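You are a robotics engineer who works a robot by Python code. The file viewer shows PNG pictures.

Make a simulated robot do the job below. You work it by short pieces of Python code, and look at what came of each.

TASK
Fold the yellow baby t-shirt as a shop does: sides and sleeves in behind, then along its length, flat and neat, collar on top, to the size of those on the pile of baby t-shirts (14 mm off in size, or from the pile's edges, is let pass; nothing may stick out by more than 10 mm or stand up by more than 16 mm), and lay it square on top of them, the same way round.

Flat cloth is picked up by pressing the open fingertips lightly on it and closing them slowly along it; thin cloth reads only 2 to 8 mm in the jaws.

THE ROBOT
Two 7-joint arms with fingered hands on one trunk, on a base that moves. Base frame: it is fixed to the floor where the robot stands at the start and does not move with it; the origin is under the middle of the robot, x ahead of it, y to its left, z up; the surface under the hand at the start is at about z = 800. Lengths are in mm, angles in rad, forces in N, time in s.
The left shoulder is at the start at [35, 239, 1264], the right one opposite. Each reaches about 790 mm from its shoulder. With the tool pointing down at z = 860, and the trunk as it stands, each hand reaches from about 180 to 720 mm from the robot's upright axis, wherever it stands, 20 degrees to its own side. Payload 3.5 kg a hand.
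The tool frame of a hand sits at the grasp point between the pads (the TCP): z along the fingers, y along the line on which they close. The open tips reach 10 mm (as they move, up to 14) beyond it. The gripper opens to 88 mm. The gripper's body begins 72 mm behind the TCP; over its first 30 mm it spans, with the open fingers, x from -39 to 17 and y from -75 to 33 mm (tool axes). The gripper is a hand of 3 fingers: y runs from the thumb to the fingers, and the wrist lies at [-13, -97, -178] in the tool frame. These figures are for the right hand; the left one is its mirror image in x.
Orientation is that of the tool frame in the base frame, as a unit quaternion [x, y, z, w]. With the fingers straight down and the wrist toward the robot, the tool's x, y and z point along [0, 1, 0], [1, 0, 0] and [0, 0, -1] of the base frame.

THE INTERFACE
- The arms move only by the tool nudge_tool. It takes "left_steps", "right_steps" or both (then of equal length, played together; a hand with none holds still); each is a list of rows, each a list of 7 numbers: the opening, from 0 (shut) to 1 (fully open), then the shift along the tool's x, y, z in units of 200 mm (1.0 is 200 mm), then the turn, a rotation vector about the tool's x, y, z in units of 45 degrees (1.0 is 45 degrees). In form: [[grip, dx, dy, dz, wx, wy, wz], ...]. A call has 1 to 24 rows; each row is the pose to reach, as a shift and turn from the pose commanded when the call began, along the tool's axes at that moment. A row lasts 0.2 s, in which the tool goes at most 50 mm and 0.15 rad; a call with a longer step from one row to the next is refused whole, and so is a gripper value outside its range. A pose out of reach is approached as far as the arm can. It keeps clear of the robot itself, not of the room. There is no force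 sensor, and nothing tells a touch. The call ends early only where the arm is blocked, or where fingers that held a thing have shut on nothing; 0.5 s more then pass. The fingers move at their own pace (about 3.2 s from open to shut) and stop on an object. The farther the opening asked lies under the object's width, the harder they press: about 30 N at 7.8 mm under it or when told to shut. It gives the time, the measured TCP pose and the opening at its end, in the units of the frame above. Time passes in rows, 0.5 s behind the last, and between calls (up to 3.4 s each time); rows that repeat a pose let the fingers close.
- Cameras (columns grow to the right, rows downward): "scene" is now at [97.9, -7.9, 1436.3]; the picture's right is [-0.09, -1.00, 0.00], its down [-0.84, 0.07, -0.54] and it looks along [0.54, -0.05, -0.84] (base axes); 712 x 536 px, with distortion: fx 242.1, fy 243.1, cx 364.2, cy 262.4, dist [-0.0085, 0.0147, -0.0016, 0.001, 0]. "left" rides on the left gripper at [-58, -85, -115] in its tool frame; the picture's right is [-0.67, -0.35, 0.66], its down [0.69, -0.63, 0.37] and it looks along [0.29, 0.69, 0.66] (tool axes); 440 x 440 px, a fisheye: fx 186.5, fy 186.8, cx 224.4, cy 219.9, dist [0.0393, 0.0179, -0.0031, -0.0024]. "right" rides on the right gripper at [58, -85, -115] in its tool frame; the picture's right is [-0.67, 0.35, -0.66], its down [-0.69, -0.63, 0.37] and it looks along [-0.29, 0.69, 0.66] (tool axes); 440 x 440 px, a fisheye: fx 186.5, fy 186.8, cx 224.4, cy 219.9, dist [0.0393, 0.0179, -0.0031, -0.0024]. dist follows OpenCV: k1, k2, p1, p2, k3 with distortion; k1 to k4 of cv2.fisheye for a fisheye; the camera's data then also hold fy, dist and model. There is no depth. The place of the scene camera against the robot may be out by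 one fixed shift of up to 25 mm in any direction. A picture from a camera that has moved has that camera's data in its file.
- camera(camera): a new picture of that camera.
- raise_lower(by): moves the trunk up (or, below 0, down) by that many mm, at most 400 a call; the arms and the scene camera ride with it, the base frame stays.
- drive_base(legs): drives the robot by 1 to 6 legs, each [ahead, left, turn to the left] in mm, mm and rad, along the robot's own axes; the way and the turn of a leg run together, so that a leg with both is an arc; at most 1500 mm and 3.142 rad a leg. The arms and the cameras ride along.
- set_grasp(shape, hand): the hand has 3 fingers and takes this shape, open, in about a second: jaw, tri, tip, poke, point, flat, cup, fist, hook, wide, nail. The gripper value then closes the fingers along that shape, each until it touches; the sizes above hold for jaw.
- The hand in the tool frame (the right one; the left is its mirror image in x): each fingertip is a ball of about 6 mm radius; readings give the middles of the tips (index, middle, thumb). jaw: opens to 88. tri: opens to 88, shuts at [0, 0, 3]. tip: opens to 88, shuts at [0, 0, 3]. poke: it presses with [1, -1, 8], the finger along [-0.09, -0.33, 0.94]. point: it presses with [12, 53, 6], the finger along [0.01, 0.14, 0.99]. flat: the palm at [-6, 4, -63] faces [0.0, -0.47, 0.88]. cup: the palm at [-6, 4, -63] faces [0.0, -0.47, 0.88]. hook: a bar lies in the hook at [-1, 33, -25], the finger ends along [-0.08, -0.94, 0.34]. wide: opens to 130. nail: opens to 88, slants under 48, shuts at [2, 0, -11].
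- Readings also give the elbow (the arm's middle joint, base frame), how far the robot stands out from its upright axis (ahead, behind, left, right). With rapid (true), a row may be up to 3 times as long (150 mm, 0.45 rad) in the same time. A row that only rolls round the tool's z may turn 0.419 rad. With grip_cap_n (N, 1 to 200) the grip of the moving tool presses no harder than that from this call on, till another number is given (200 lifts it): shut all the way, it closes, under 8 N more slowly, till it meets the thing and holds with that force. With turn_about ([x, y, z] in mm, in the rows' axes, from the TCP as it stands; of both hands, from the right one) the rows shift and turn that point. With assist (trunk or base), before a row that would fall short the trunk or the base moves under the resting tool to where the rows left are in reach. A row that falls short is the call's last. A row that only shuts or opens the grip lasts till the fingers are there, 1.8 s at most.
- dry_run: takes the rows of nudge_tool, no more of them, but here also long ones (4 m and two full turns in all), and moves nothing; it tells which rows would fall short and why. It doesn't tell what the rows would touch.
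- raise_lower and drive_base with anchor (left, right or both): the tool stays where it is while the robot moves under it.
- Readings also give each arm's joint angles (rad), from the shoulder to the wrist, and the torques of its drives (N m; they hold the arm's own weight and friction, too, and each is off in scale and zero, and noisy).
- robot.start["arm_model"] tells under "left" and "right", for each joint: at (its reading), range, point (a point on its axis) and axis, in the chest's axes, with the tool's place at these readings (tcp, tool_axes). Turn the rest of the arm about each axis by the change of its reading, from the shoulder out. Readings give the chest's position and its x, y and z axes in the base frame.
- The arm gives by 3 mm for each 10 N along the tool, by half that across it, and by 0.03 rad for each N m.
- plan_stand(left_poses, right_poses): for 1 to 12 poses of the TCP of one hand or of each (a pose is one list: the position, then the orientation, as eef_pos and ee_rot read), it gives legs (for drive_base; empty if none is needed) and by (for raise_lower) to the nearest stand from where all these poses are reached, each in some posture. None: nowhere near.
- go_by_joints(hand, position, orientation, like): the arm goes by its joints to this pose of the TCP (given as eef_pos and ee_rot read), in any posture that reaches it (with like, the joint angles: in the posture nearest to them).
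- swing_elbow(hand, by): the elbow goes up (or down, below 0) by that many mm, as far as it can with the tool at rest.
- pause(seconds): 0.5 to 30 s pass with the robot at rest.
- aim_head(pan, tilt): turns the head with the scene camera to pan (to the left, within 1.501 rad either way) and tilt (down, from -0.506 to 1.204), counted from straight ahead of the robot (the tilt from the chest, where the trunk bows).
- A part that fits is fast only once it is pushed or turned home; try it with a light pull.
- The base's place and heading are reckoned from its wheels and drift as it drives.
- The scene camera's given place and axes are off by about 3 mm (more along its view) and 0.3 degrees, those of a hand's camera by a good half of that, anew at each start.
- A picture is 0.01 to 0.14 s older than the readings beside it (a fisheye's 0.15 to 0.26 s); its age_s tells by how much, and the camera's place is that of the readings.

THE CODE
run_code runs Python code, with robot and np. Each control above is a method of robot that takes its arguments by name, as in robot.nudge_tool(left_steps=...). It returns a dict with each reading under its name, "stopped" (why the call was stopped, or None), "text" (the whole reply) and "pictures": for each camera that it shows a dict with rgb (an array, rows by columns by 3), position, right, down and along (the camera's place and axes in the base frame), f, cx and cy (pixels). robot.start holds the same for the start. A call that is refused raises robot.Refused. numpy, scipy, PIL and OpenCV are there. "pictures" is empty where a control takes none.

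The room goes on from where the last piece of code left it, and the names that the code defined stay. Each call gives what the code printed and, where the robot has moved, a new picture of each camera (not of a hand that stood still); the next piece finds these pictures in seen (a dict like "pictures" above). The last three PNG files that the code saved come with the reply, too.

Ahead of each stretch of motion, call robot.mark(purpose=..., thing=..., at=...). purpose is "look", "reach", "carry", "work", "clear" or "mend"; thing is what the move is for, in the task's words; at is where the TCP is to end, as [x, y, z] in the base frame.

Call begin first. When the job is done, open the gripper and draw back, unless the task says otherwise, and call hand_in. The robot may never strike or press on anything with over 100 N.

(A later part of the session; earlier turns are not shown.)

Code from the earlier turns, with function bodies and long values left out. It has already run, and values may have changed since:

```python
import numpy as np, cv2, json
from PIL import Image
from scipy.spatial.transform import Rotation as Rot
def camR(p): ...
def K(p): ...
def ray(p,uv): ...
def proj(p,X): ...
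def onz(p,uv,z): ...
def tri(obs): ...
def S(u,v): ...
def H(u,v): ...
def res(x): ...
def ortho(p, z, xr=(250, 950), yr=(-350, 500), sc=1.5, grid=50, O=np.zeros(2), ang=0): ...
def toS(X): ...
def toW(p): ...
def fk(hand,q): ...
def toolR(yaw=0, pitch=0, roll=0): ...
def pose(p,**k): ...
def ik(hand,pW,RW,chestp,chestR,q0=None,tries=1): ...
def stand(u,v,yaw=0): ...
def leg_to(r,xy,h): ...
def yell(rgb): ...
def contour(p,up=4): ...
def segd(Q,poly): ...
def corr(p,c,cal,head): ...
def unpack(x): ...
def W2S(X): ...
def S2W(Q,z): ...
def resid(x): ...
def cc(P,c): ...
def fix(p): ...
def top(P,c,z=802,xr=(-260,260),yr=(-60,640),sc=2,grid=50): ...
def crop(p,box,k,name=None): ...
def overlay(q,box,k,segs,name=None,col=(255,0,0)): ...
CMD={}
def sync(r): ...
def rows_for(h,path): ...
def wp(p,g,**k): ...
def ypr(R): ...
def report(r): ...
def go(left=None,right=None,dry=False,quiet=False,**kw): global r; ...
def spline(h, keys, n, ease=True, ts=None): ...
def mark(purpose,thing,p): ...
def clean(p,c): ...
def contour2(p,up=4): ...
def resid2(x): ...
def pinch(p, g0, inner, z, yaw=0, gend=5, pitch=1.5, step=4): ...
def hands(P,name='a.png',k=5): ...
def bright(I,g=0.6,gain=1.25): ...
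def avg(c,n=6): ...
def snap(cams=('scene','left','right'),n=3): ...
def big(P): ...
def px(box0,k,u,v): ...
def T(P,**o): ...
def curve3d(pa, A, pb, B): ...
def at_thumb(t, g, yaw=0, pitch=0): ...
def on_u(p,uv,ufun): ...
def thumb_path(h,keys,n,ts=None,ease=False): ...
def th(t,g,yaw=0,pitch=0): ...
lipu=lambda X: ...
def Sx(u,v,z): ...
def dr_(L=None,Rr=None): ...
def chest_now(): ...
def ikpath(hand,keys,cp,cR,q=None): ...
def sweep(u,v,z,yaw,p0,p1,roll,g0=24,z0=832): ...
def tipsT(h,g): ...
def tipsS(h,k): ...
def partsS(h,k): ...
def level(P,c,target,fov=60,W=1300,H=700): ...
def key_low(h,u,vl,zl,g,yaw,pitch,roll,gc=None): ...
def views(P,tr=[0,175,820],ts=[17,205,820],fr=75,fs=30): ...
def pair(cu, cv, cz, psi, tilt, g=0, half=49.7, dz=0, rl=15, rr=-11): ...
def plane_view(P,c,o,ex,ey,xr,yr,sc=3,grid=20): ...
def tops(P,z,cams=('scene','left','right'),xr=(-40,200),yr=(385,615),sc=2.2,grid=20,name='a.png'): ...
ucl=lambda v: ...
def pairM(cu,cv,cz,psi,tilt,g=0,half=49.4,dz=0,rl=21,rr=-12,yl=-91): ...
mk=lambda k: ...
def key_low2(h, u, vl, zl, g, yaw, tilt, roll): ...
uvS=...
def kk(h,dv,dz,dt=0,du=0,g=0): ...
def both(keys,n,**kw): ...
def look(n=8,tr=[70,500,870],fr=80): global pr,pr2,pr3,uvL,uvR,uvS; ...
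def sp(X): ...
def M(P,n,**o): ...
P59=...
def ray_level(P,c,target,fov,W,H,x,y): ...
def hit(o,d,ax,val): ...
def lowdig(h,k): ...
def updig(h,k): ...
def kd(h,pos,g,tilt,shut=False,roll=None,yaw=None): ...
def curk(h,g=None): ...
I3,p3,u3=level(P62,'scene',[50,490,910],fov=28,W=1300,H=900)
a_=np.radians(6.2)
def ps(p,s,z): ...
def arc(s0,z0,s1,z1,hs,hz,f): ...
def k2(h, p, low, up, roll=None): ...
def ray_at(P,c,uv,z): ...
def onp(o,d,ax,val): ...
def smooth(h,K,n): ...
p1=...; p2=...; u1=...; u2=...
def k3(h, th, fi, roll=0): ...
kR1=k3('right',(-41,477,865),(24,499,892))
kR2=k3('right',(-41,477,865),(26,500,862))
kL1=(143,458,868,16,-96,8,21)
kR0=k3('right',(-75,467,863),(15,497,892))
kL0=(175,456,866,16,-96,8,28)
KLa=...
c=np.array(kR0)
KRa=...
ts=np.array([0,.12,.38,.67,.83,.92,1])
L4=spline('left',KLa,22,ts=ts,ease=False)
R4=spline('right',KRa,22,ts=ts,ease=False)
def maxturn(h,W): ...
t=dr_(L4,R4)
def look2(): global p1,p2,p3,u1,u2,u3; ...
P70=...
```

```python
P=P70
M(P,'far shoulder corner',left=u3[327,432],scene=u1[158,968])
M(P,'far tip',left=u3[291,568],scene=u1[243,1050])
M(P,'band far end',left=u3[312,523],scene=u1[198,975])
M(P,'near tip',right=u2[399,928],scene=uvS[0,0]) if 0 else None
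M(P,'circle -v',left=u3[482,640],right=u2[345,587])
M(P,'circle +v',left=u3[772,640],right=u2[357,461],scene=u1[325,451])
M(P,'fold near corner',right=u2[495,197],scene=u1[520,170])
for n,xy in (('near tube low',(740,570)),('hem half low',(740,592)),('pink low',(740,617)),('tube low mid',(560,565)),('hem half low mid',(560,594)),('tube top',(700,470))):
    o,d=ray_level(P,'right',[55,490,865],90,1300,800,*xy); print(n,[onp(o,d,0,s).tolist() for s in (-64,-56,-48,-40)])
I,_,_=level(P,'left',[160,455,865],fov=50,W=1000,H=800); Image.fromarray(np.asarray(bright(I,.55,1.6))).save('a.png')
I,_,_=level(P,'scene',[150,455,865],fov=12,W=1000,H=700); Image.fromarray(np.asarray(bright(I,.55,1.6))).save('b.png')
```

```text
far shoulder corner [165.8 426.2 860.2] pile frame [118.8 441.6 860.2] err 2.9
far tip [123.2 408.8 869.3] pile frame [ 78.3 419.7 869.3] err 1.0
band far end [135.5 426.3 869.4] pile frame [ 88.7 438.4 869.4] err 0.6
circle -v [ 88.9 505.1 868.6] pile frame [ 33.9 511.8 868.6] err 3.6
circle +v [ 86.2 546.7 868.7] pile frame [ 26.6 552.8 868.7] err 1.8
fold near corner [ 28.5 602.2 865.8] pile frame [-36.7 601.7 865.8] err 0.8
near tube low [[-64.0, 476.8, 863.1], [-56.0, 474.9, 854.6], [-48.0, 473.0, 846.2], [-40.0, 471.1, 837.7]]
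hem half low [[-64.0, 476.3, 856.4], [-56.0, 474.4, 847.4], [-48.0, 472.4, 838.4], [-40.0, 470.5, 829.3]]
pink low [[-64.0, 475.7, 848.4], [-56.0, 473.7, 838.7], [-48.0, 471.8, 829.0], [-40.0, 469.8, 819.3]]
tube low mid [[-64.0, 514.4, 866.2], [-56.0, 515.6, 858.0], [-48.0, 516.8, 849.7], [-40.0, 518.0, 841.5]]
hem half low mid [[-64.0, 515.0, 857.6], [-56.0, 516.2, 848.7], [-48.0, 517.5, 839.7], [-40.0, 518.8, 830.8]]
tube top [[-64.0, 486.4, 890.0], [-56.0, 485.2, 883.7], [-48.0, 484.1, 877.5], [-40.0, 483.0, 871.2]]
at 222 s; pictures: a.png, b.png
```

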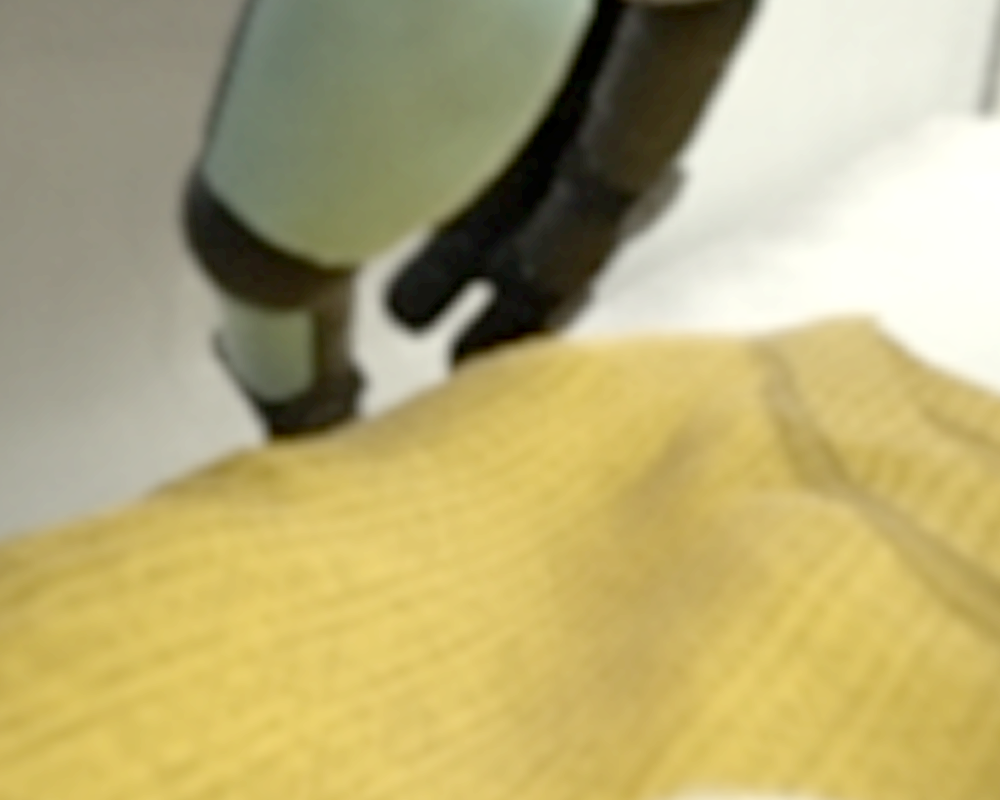

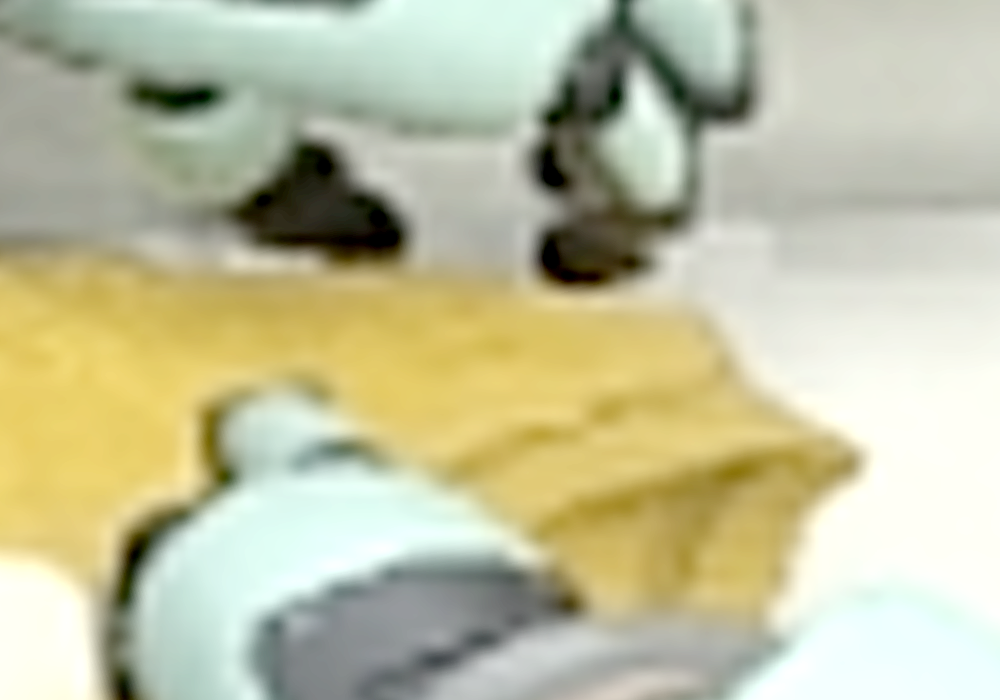

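```python
fs=[.08,.22,.38,.54,.7,.84,.95,1]
zl=[862.5,861,861,862,863,864,864.5,865]
KL=[(175-32*f,456+4*f,z,16,-96,8,28-18*f) for f,z in zip(fs,zl)]
KR=[k3('right',(-75+34*f,467+10*f,863+2*f),(15+9*f,497+2*f,892+2*f)) for f in fs]
for a,b in zip(KL,KR): print(np.round(a,1),np.round(b,1),sp(tipsS('left',a)[0]),partsS('left',a)['c2'])
L5=[mk(k) for k in KL]; R5=[mk(k) for k in KR]
t=dr_(L5,R5); print(t)
if t.startswith('every row'):
    mark('work','yellow baby t-shirt (push the side folds in)',KR[-1][:3])
    go(L5,R5,grip_cap_n=12)
    P71=look2()
```

```text
[172.4 456.3 862.5  16.  -96.    8.   26.6] [ 23.4 483.6 880.9  84.5  13.5  18.1   0. ] [119.6 457.9 858.5] [184. 541. 933.]
[168.  456.9 861.   16.  -96.    8.   24. ] [ 26.5 484.1 881.1  81.   13.6  18.8   0. ] [114.8 458.  857.1] [183. 541. 931.]
[162.8 457.5 861.   16.  -96.    8.   21.2] [ 29.9 484.7 881.4  77.   13.7  19.7   0. ] [109.4 458.1 857.2] [182. 542. 931.]
[157.7 458.2 862.   16.  -96.    8.   18.3] [ 33.4 485.2 881.8  73.   13.8  20.6   0. ] [103.9 458.2 858.4] [181. 542. 931.]
[152.6 458.8 863.   16.  -96.    8.   15.4] [ 36.9 485.8 882.1  69.1  13.9  21.7   0. ] [ 98.5 458.3 859.6] [180. 542. 932.]
[148.1 459.4 864.   16.  -96.    8.   12.9] [ 39.9 486.3 882.3  65.6  14.   22.7   0. ] [ 93.8 458.4 860.7] [179. 542. 932.]
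[144.6 459.8 864.5  16.  -96.    8.   10.9] [ 42.3 486.7 882.5  63.   14.1  23.5   0. ] [ 90.  458.4 861.4] [178. 542. 931.]
[143 460 865  16 -96   8  10] [ 43.3 486.9 882.6  61.8  14.2  23.9   0. ] [ 88.3 458.5 862. ] [178. 542. 931.]
every row is in reach
["left joints allow a turn about the tool's z of: [0.175, -1.92]", "right joints allow a turn about the tool's z of: [1.396, -3.84]"]
t 224.0 stopped None chest z 1148.8
left S [143.8 460.8 865.1] cmd [143. 460. 865.] ypr [-95.9   8.1  10.2] open 16.5 q [1.24, 0.23, -0.6, 0.78, 1.84, -1.38, -0.9]
    tips [[137.8, 447.3, 863.8], [150.9, 446.3, 866.7], [145.4, 475.8, 859.6]] tool [[-5.0, 13.8, 2.4], [8.4, 13.8, 1.9], [-0.5, -15.7, 3.3]] tq [15.44, 3.02, 4.45, 4.4, 0.38, 0.28, -0.04]
right S [ 43.2 486.6 882.9] cmd [ 43.3 486.9 882.6] ypr [14.  23.7 -0.1] open 62.7 q [1.59, 0.67, -1.77, 2.0, 0.62, -1.51, 2.38]
    tips [[75.9, 499.7, 894.8], [81.0, 486.8, 895.3], [11.5, 479.2, 865.7]] tool [[4.8, 36.7, 3.1], [-8.9, 38.6, 3.4], [0.5, -36.7, 2.6]] tq [13.48, 3.75, 4.34, 0.19, -0.49, -0.32, 0.03]
at 225 s; pictures: scene, right, left, b.png, c.png, d.png
```

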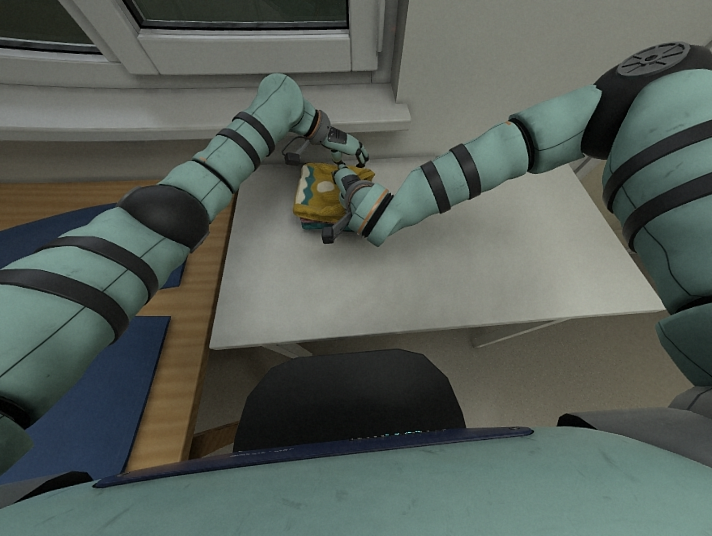

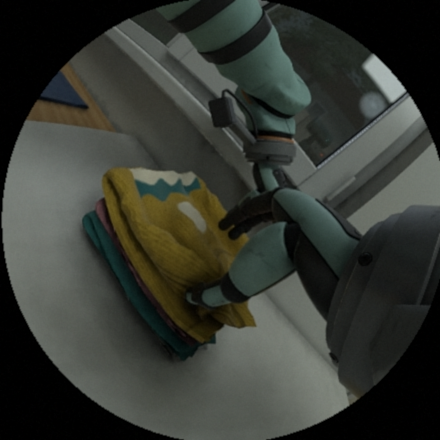

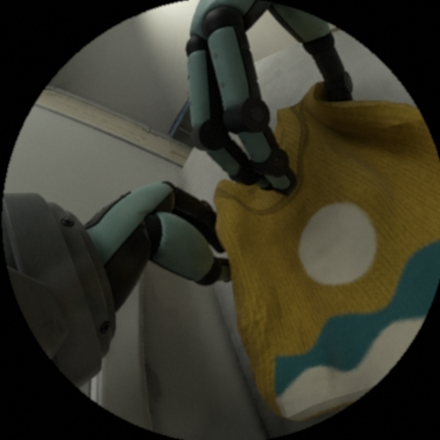

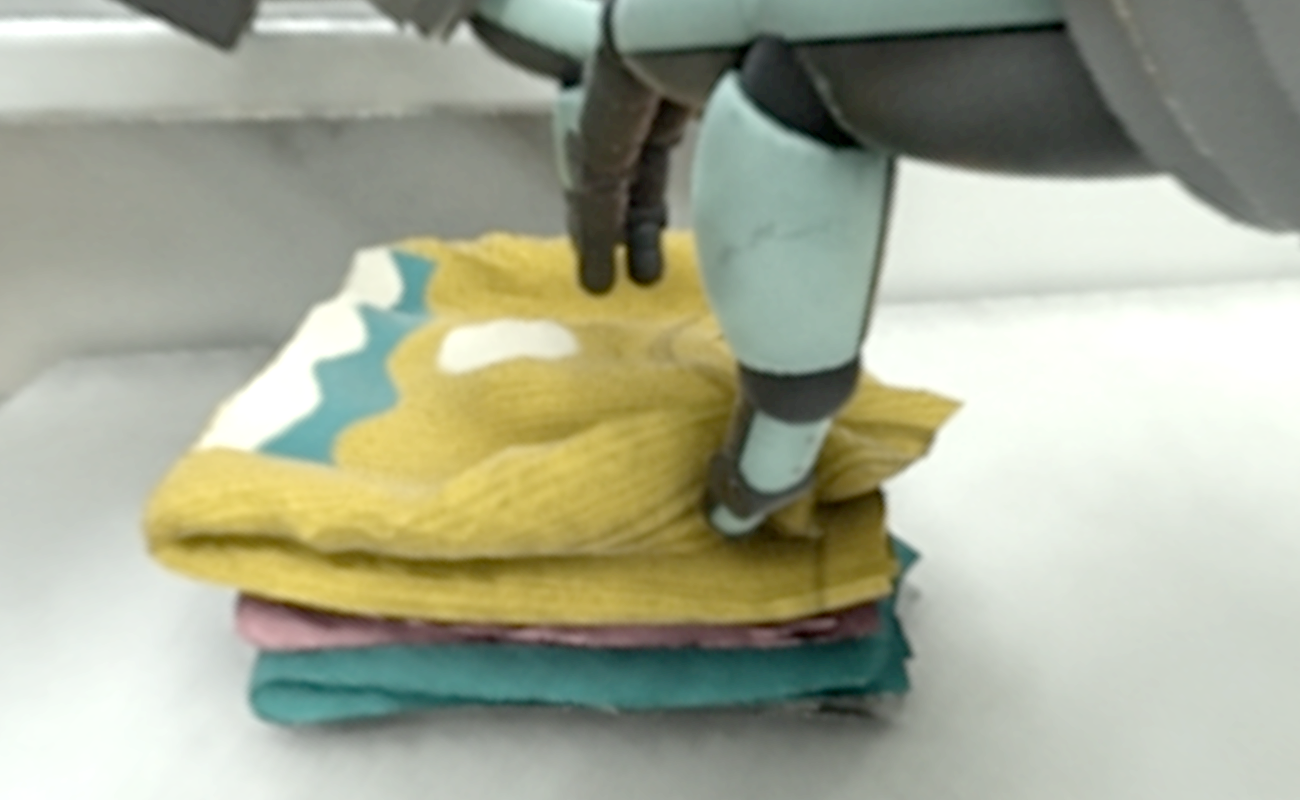

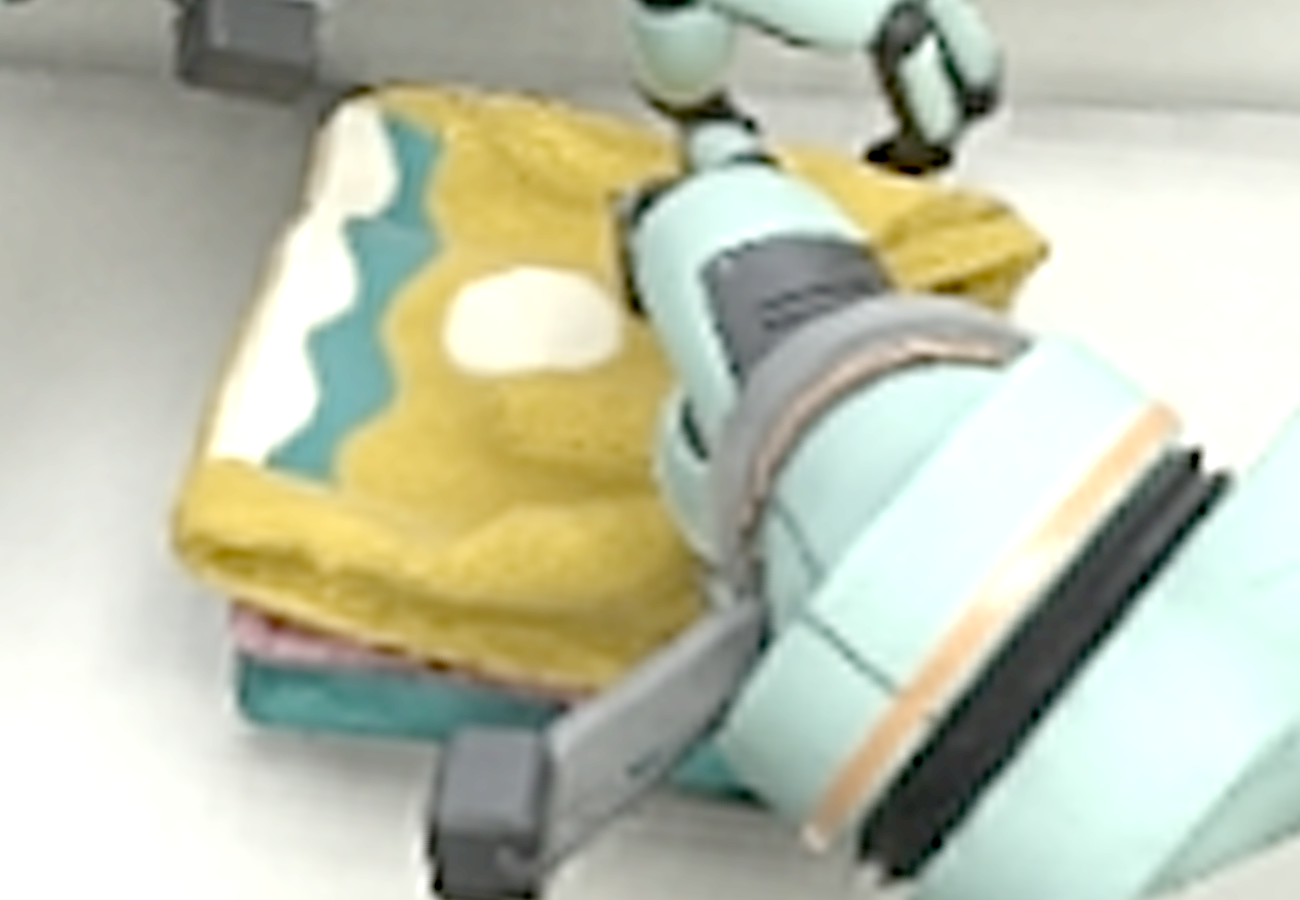

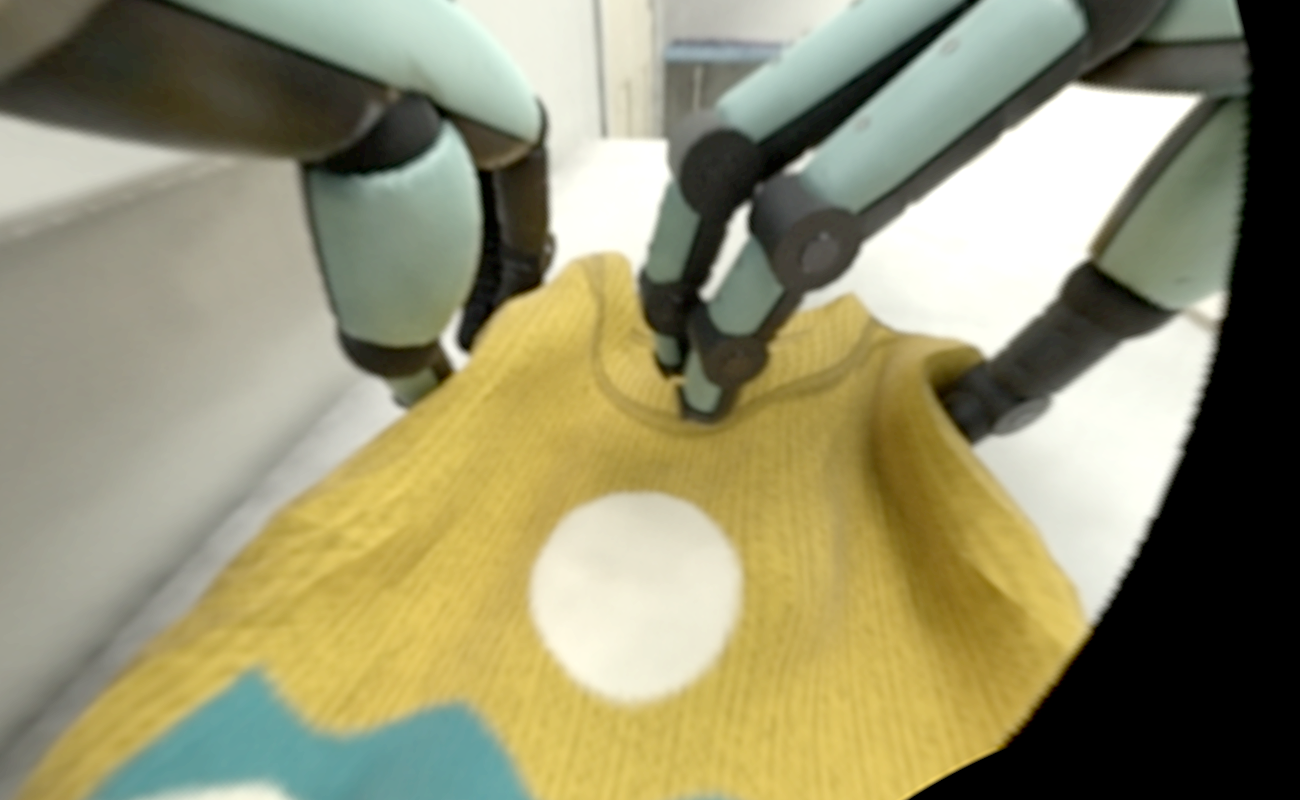

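```python
KR=[k3('right',(-41,477,865),(24+2*f,500+3*f,894-32*f)) for f in (.2,.45,.7,.9,1)]
KL=[(143,460,865,16,-96,8,10)]*5
for f in (.15,.35,.55,.75,.9,1):
    KR.append(k3('right',(-41-24*f,477-9*f,865+2*f),(26,503,862)))
    KL.append((143+27*f,460-3*f,865+3*f,16,-96,8,10+15*f))
for a,b in zip(KL,KR): print(np.round(a,1),np.round(b,1),partsS('left',a)['c2'])
L5=[mk(k) for k in KL]; R5=[mk(k) for k in KR]
t=dr_(L5,R5); print(t,maxturn('right',R5))
if t.startswith('every row'):
    mark('work','yellow baby t-shirt (pin the sleeves, let the side folds settle)',KR[-1][:3])
    go(L5,R5,grip_cap_n=12)
    P72=look2()
```

```text
[143 460 865  16 -96   8  10] [ 43.9 487.7 879.5  60.4  15.3  19.    0. ] [178. 542. 931.]
[143 460 865  16 -96   8  10] [ 44.5 488.1 875.5  59.   15.7  12.8   0. ] [178. 542. 931.]
[143 460 865  16 -96   8  10] [ 45.1 488.6 871.5  58.6  16.1   6.4   0. ] [178. 542. 931.]
[143 460 865  16 -96   8  10] [ 45.6 488.9 868.3  58.8  16.4   1.2   0. ] [178. 542. 931.]
[143 460 865  16 -96   8  10] [ 45.9 489.1 866.6  59.2  16.6  -1.4   0. ] [178. 542. 931.]
[147.  459.6 865.4  16.  -96.    8.   12.2] [ 44.  488.6 866.8  63.   16.5  -1.5   0. ] [179. 542. 933.]
[152.4 459.  866.   16.  -96.    8.   15.2] [ 41.5 488.  867.   68.2  16.4  -1.7   0. ] [180. 542. 935.]
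[157.8 458.4 866.6  16.  -96.    8.   18.2] [ 39.1 487.4 867.2  73.3  16.2  -1.9   0. ] [181. 542. 936.]
[163.2 457.8 867.2  16.  -96.    8.   21.2] [ 36.6 486.7 867.4  78.5  16.1  -2.    0. ] [182. 542. 937.]
[167.3 457.3 867.7  16.  -96.    8.   23.5] [ 34.7 486.3 867.5  82.3  16.1  -2.1   0. ] [183. 542. 938.]
[170 457 868  16 -96   8  25] [ 33.5 485.9 867.6  84.9  16.   -2.2   0. ] [184. 542. 939.]
every row is in reach 0.1123439991222958
["left joints allow a turn about the tool's z of: [0.524, -1.047]", "right joints allow a turn about the tool's z of: [1.047, -0.524]"]
t 229.6 stopped None chest z 1149.2
left S [170.2 457.8 868.5] cmd [170. 457. 868.] ypr [-96.2   7.7  25.1] open 16.5 q [1.17, 0.26, -0.61, 0.92, 1.64, -1.14, -1.03]
    tips [[165.2, 444.0, 866.1], [177.1, 443.5, 872.2], [172.8, 472.7, 863.2]] tool [[-5.0, 13.8, 2.4], [8.4, 13.8, 1.9], [-0.5, -15.7, 3.3]] tq [14.95, 3.13, 5.08, 4.48, 0.41, 0.38, 0.0]
right S [ 33.7 486.1 867.6] cmd [ 33.5 485.9 867.6] ypr [16.  -1.9 -0.2] open 80.2 q [1.78, 0.64, -1.83, 1.82, 1.17, -1.1, 1.93]
    tips [[78.2, 503.5, 862.9], [83.0, 491.6, 863.7], [-13.8, 471.8, 867.2]] tool [[4.5, 47.7, 3.1], [-8.3, 49.0, 2.3], [-0.7, -49.6, 2.1]] tq [14.37, 4.51, 4.36, -0.66, -0.19, -0.14, 0.02]
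at 230 s; pictures: scene, right, left, b.png, c.png, d.png
```

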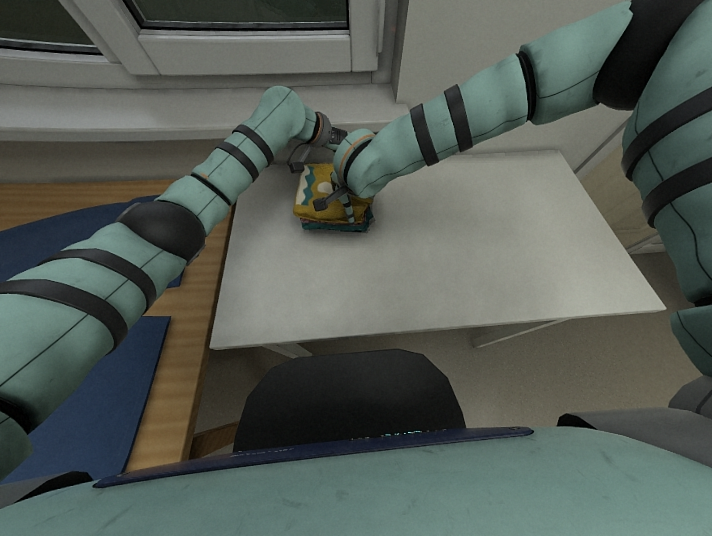

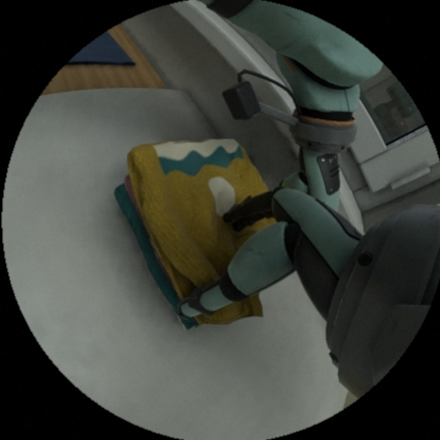

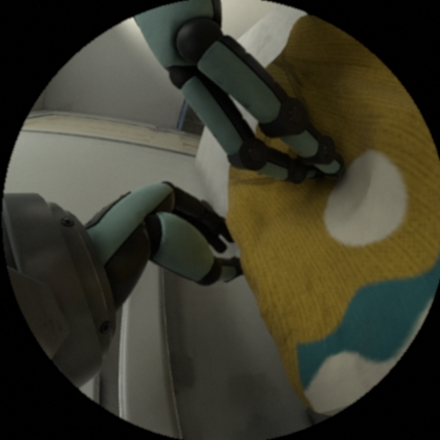

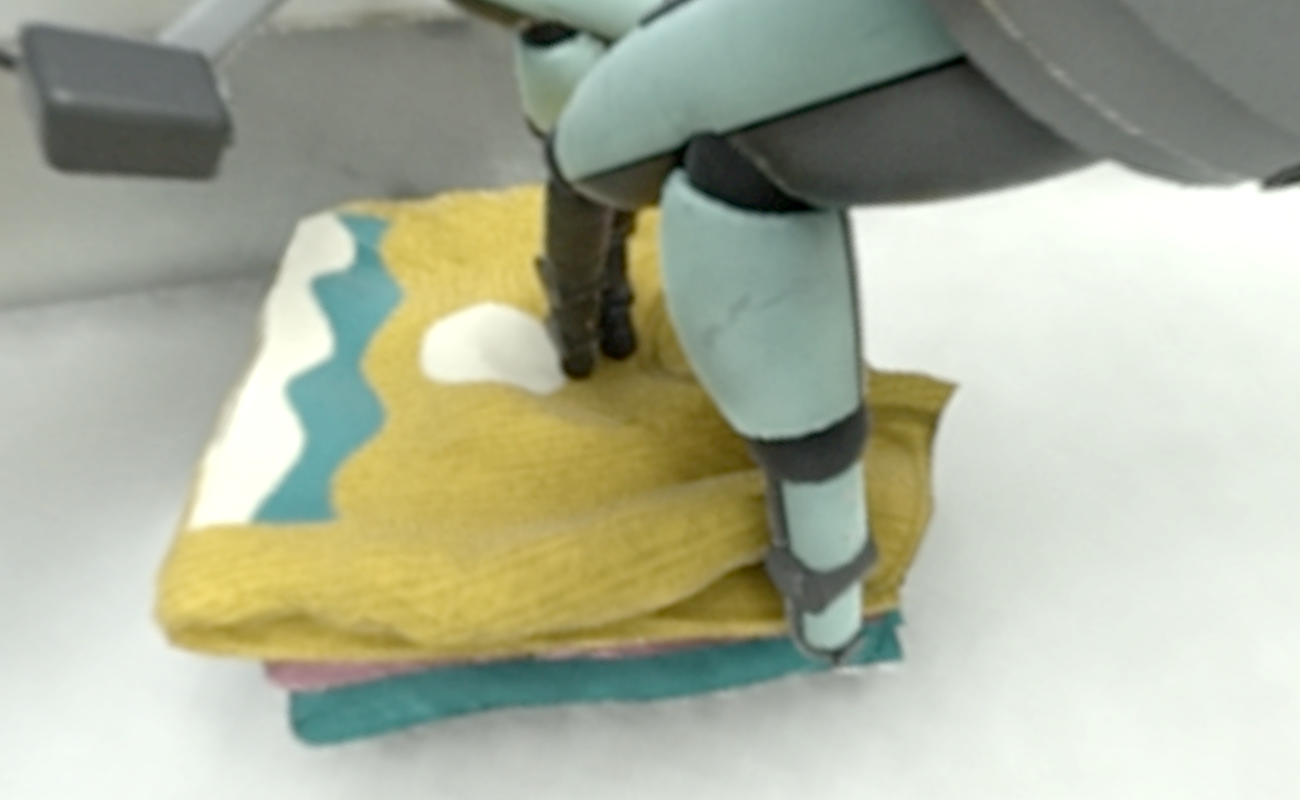

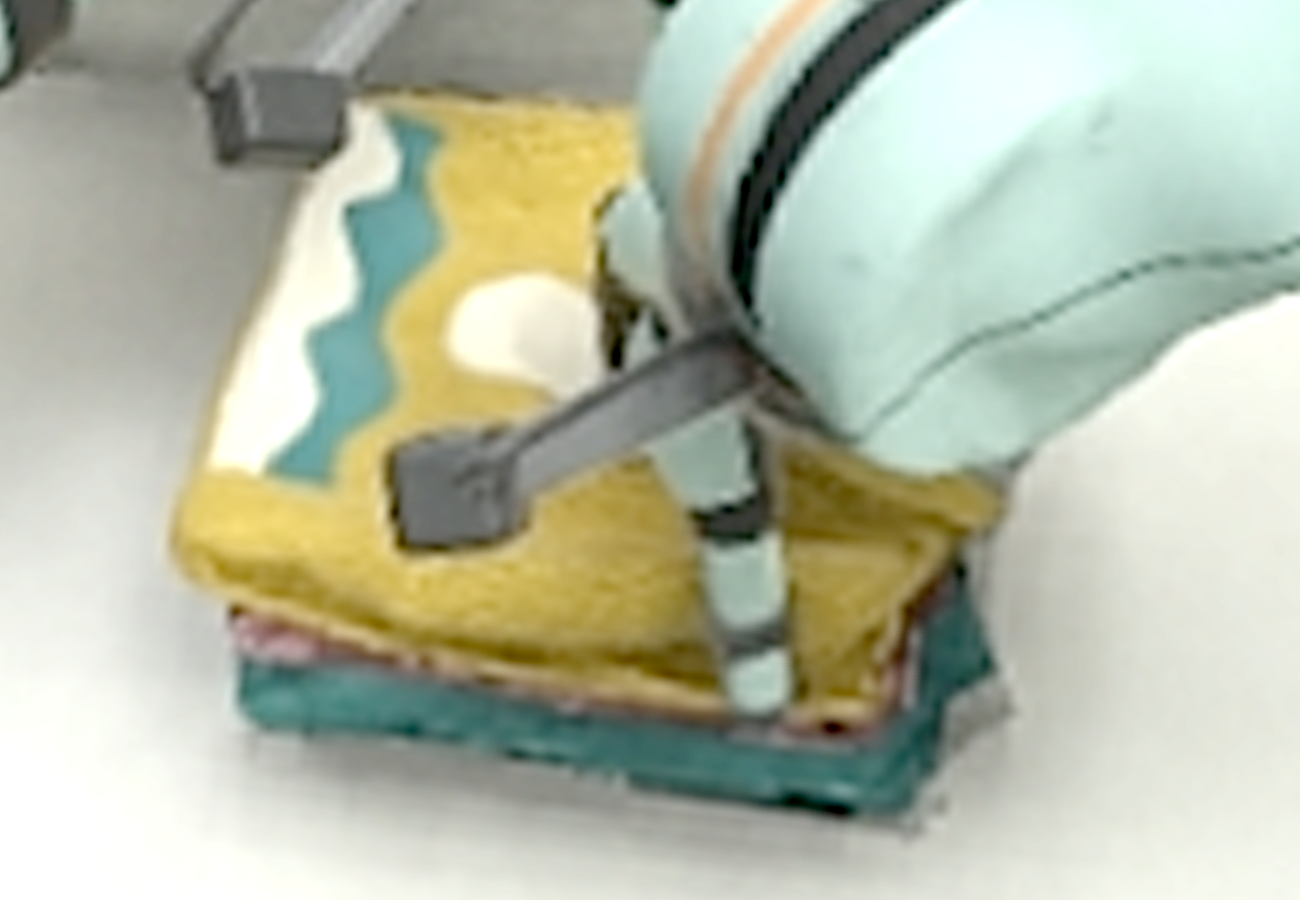

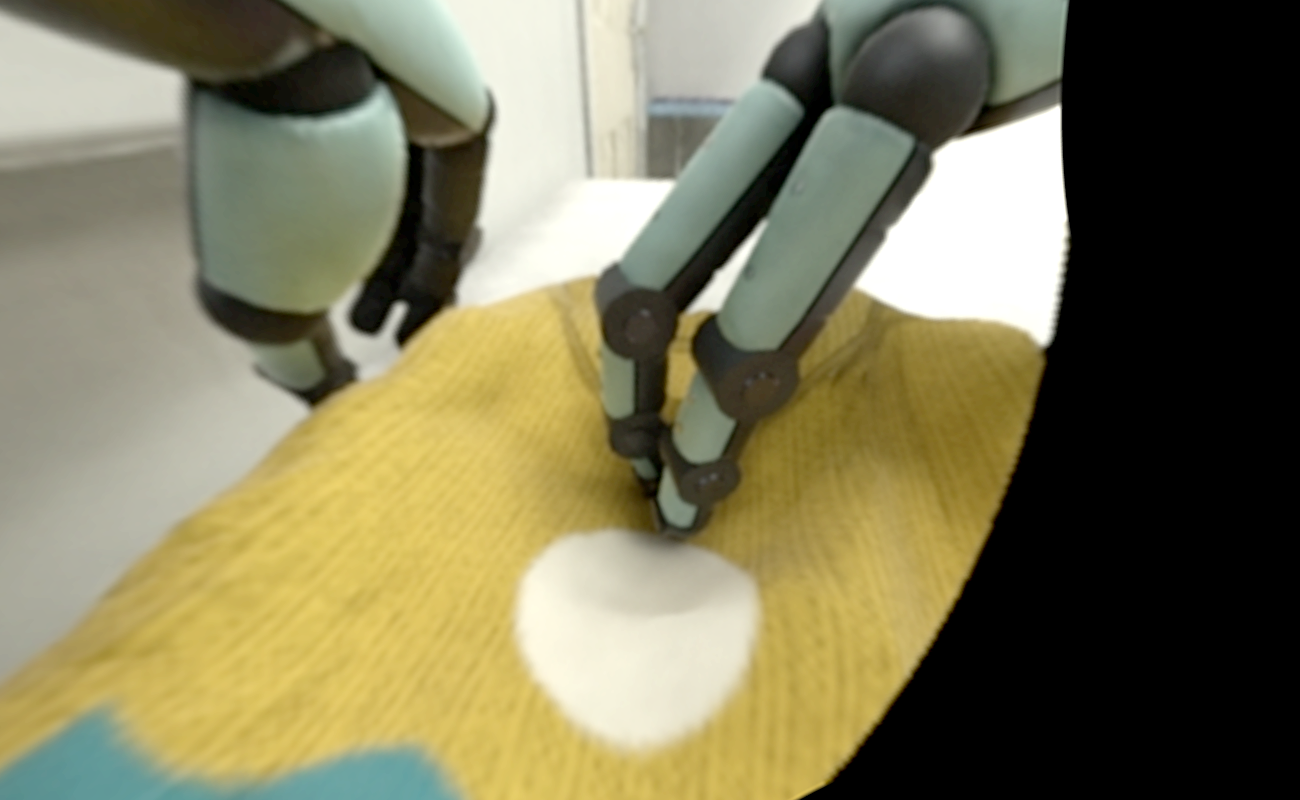

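```python
c=curk('right')
KRa=[(c[0],c[1],c[2]+14,c[3],c[4],c[5],0),(c[0]-2,c[1]-4,c[2]+32,70,12,0,0),(c[0]-6,c[1]-8,c[2]+42,60,8,0,0)]
KLa=[(168,458,882,16,-96,8,24),(155,464,897,22,-96,6,16),(143,470,900,28,-96,4,7)]
L5=spline('left',KLa,7); R5=spline('right',KRa,7)
print([partsS('left',k)['c2'].tolist() for k in KLa],partsS('left',KLa[-1]),partsS('right',KRa[-1]))
t=dr_(L5,R5); print(t,maxturn('right',R5),maxturn('left',L5))
if t.startswith('every row'):
    mark('reach','yellow baby t-shirt (over the side folds, to press them flat)',KRa[-1][:3])
    go(L5,R5,grip_cap_n=12)
    P73=look2()
```

```text
[[183.0, 542.0, 952.0], [181.0, 545.0, 969.0], [181.0, 547.0, 971.0]] {'cam': array([  81.,  569., 1001.]), 'c1': array([126., 552., 964.]), 'c2': array([181., 547., 971.]), 'c3': array([115., 445., 972.]), 'wrist': array([ 146.,  580., 1071.])} {'cam': array([ -65.,  524., 1025.]), 'c1': array([-49., 484., 982.]), 'c2': array([-41., 429., 982.]), 'c3': array([ 58., 499., 982.]), 'wrist': array([ -67.,  452., 1088.])}
every row is in reach 0.04303828006710914 0.07503095941174243
["left joints allow a turn about the tool's z of: [0.175, -1.396]", "right joints allow a turn about the tool's z of: [1.222, -0.698]"]
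t 232.2 stopped None chest z 1149.2
left S [143.7 470.9 900.2] cmd [143. 470. 900.] ypr [-96.2   4.1   7. ] open 27.1 q [1.33, 0.25, -0.62, 0.77, 1.89, -1.52, -0.76]
    tips [[137.2, 451.3, 897.8], [150.5, 450.1, 899.9], [146.0, 490.5, 896.7]] tool [[-4.7, 20.0, 3.3], [8.8, 19.9, 2.8], [0.0, -19.9, 2.1]] tq [15.3, 3.95, 4.66, 4.37, 0.46, 0.31, -0.01]
right S [ 27.8 477.9 909.9] cmd [ 27.5 477.9 909.6] ypr [8.  0.1 0.1] open 66.7 q [1.87, 0.69, -1.81, 1.92, 1.27, -1.26, 2.12]
    tips [[65.1, 488.7, 905.8], [63.2, 473.9, 906.7], [-7.8, 473.3, 906.5]] tool [[5.5, 38.4, 4.2], [-8.9, 34.5, 3.3], [0.4, -35.9, 3.3]] tq [13.88, 3.84, 4.17, -0.94, -0.35, -0.17, 0.03]
at 232 s; pictures: scene, right, left, b.png, c.png, d.png
```

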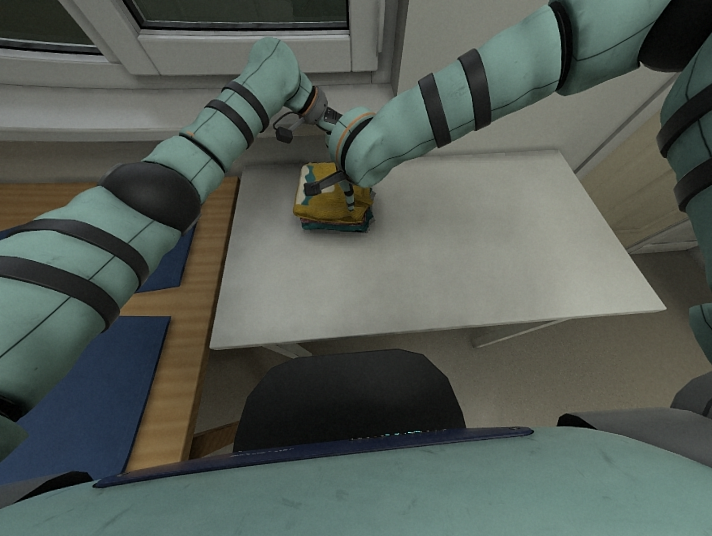

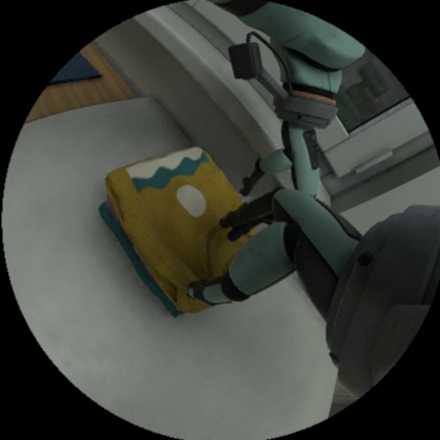

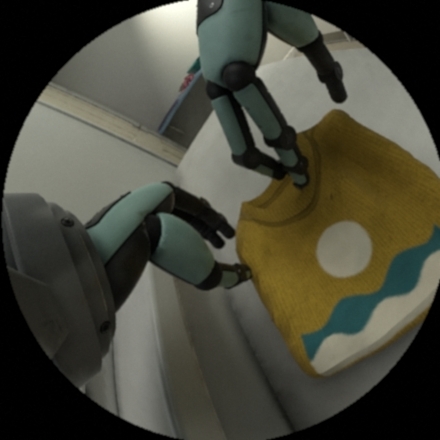

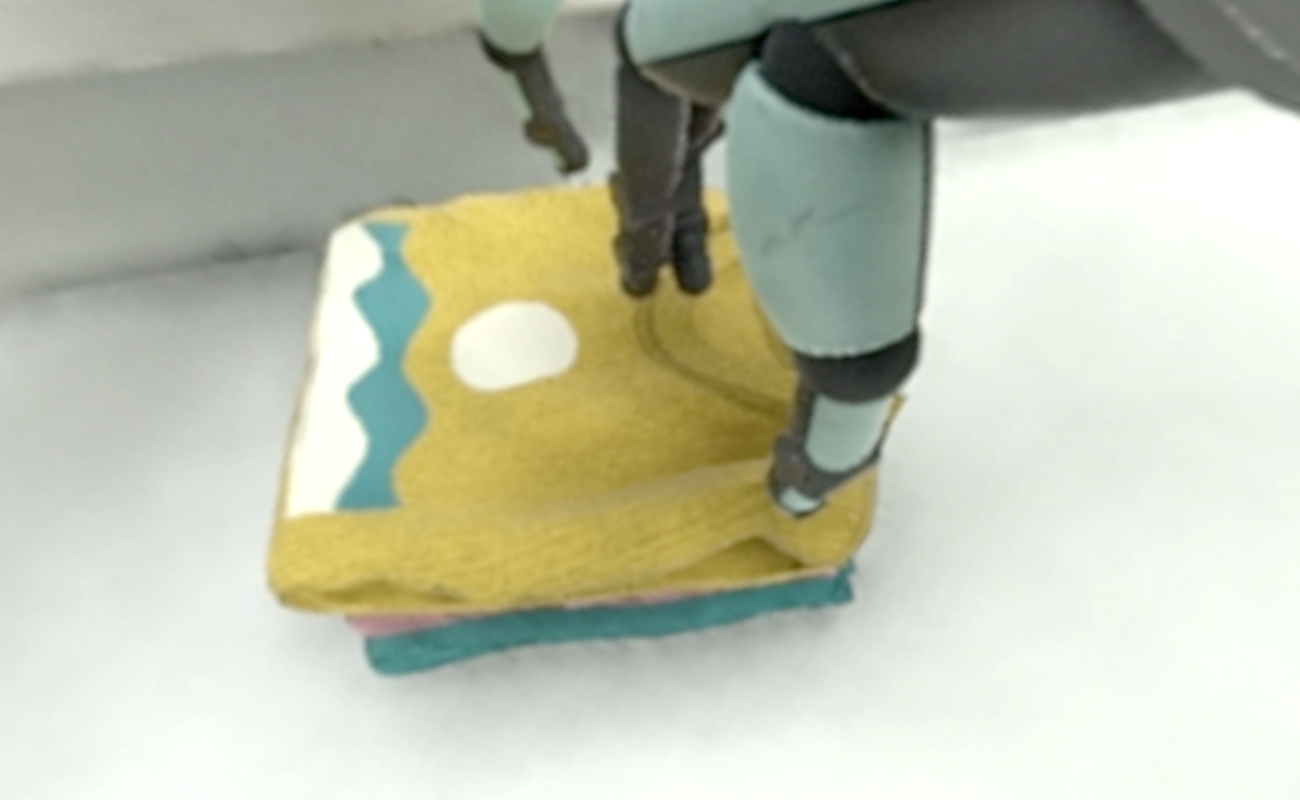

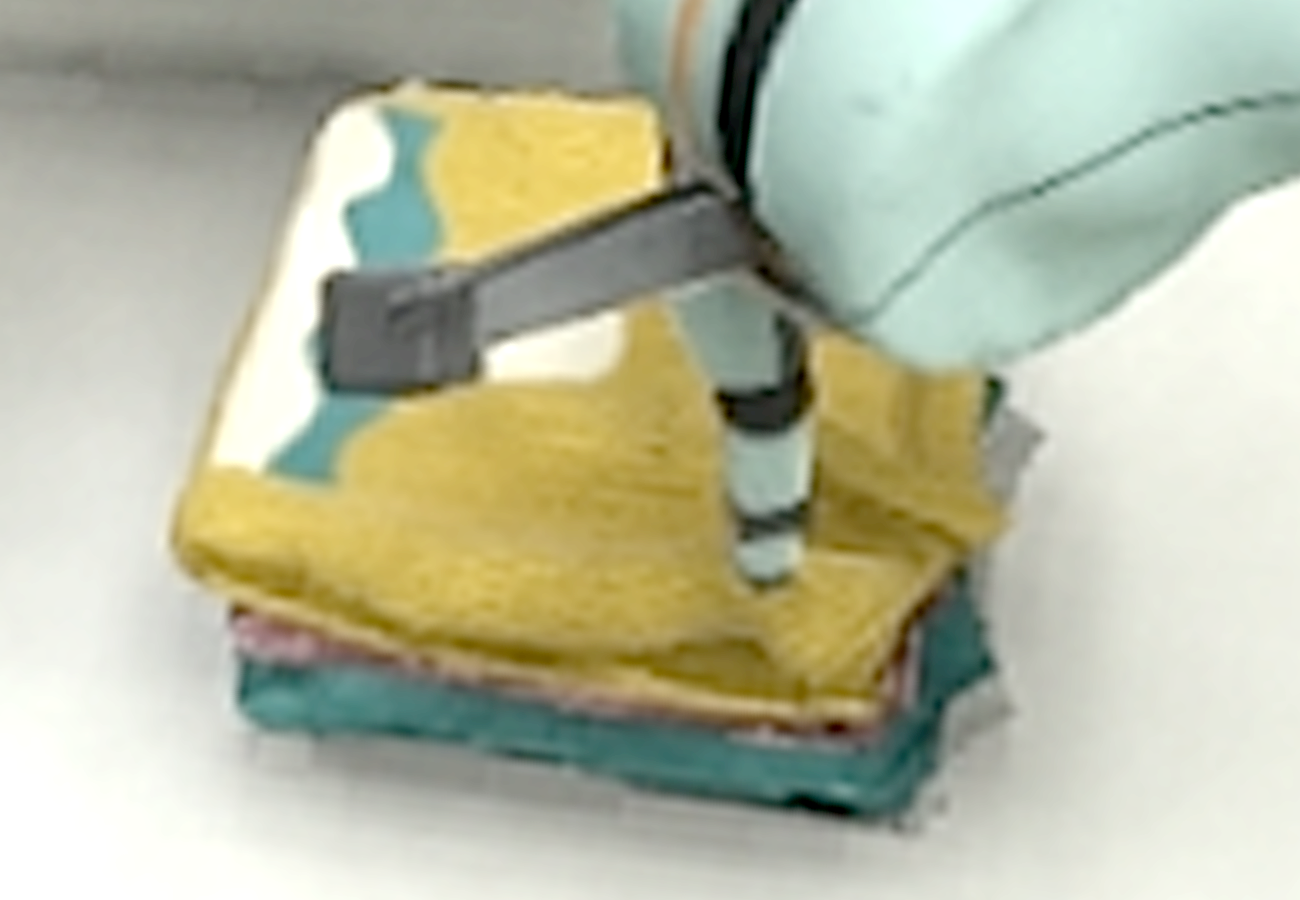

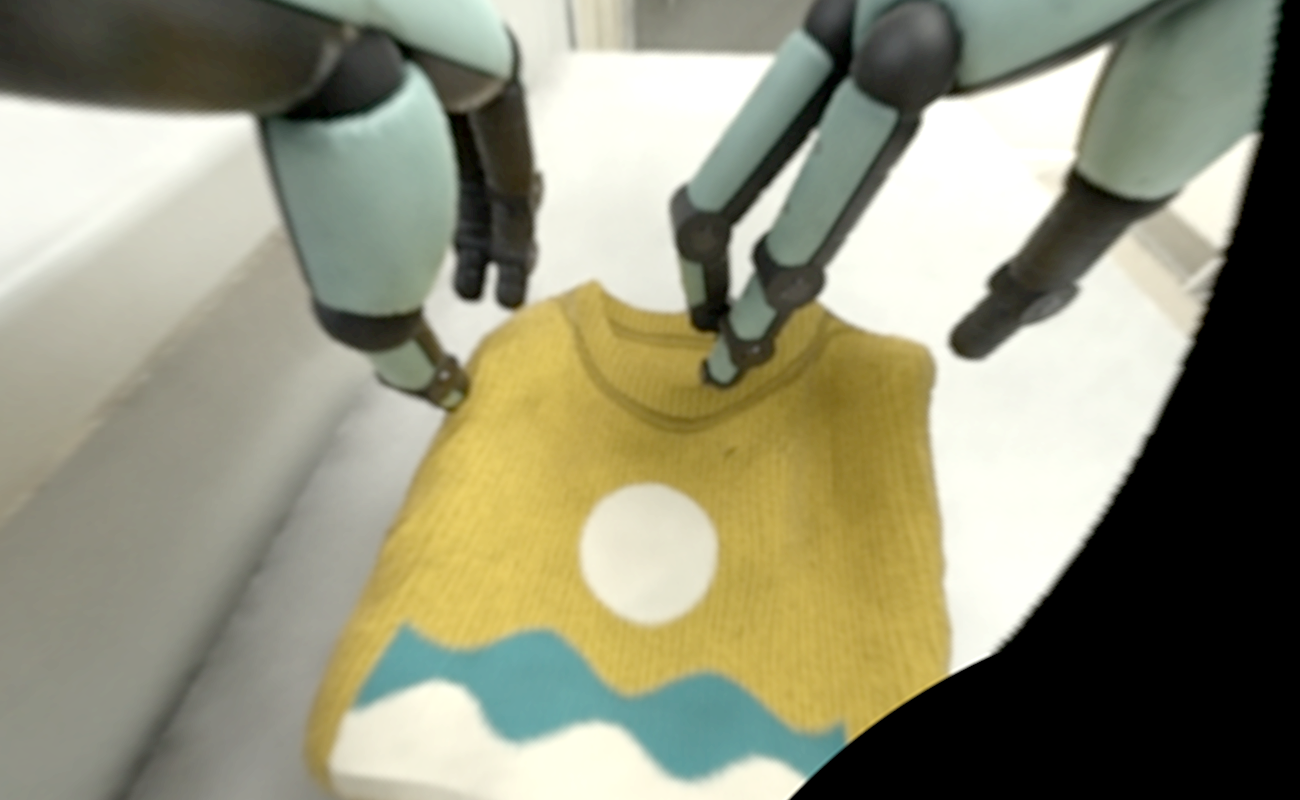

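```python
def ptop(P,c,z,pr=(-85,135),sr=(395,625),sc=3.0):
    p=fix(cc(P,c)); H=int((pr[1]-pr[0])*sc); W=int((sr[1]-sr[0])*sc)
    S_,P_=np.meshgrid(sr[1]-np.arange(W)/sc,pr[1]-np.arange(H)/sc)
    U=P_*np.cos(a_)+S_*np.sin(a_); V=-P_*np.sin(a_)+S_*np.cos(a_)
    X=np.stack([U,V,np.full_like(U,z)],-1).reshape(-1,3)
    o=toW([0,0,0]); B=np.array([toW(e)-o for e in np.eye(3)])
    uv=proj(p,o+X@B).reshape(H,W,2).astype(np.float32)
    im=np.asarray(bright(Image.fromarray(cv2.remap(p['rgb'],uv[...,0],uv[...,1],cv2.INTER_CUBIC)),.7,1.35)).copy()
    for s in range(400,625,20):
        x=int((sr[1]-s)*sc); im[:,x:x+1]=(0.6*im[:,x:x+1]+0.4*np.array([0,0,255])).astype(np.uint8); cv2.putText(im,str(s),(x+2,12),0,0.4,(200,0,0),1)
    for q in range(-80,135,20):
        y=int((pr[1]-q)*sc); im[y:y+1]=(0.6*im[y:y+1]+0.4*np.array([0,0,255])).astype(np.uint8); cv2.putText(im,str(q),(2,y-2),0,0.4,(200,0,0),1)
    cv2.putText(im,'%s z=%d cam %s'%(c,z,sp(toS(p['position'])).round()),(40,H-8),0,0.5,(0,0,0),1)
    return im
P=P73
Image.fromarray(np.vstack([np.hstack([ptop(P,'left',866),ptop(P,'right',866)]),np.hstack([ptop(P,'scene',866),ptop(P59,'scene',843)])])).save('a.png')
M(P,'far tip',left=u3[281,596],right=u2[0,0]) if 0 else None
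M(P,'teal far tip',left=u3[624,406],right=u2[224,407],scene=u1[124,441])
M(P,'teal near tip',left=u3[721,845],right=u2[507,400],scene=u1[485,338])
M(P,'circle +v',left=u3[625,650],right=u2[357,451])
M(P,'circle -v',left=u3[482,648],right=u2[345,578])
M(P,'neck low',left=u3[430,683],right=u2[322,638])
M(P,'near shoulder',left=u3[350,932],right=u2[550,858],scene=u1[680,850])
M(P,'near dent',right=u2[537,762],scene=u1[640,752])
M(P,'near tip',right=u2[398,907],scene=u1[520,1010])
```

```text
teal far tip [142.6 553.8 882.1] pile frame [ 82.  566.  882.1] err 1.6
teal near tip [ 38.4 566.4 867.5] pile frame [-23.  567.2 867.5] err 1.6
circle +v [ 86.  547.5 870. ] pile frame [ 26.4 553.6 870. ] err 0.1
circle -v [ 88.2 504.6 862.3] pile frame [ 33.2 511.2 862.3] err 2.4
neck low [ 78.5 488.  874.8] pile frame [ 25.4 493.6 874.8] err 1.5
near shoulder [-13.2 455.1 877.7] pile frame [-62.2 451.1 877.7] err 3.4
near dent [ -0.9 476.  871.1] pile frame [-52.3 473.1 871.1] err 0.1
near tip [ 23. 424. 883.] pile frame [-23. 424. 883.] err 0.7
at 232 s; pictures: a.png
```

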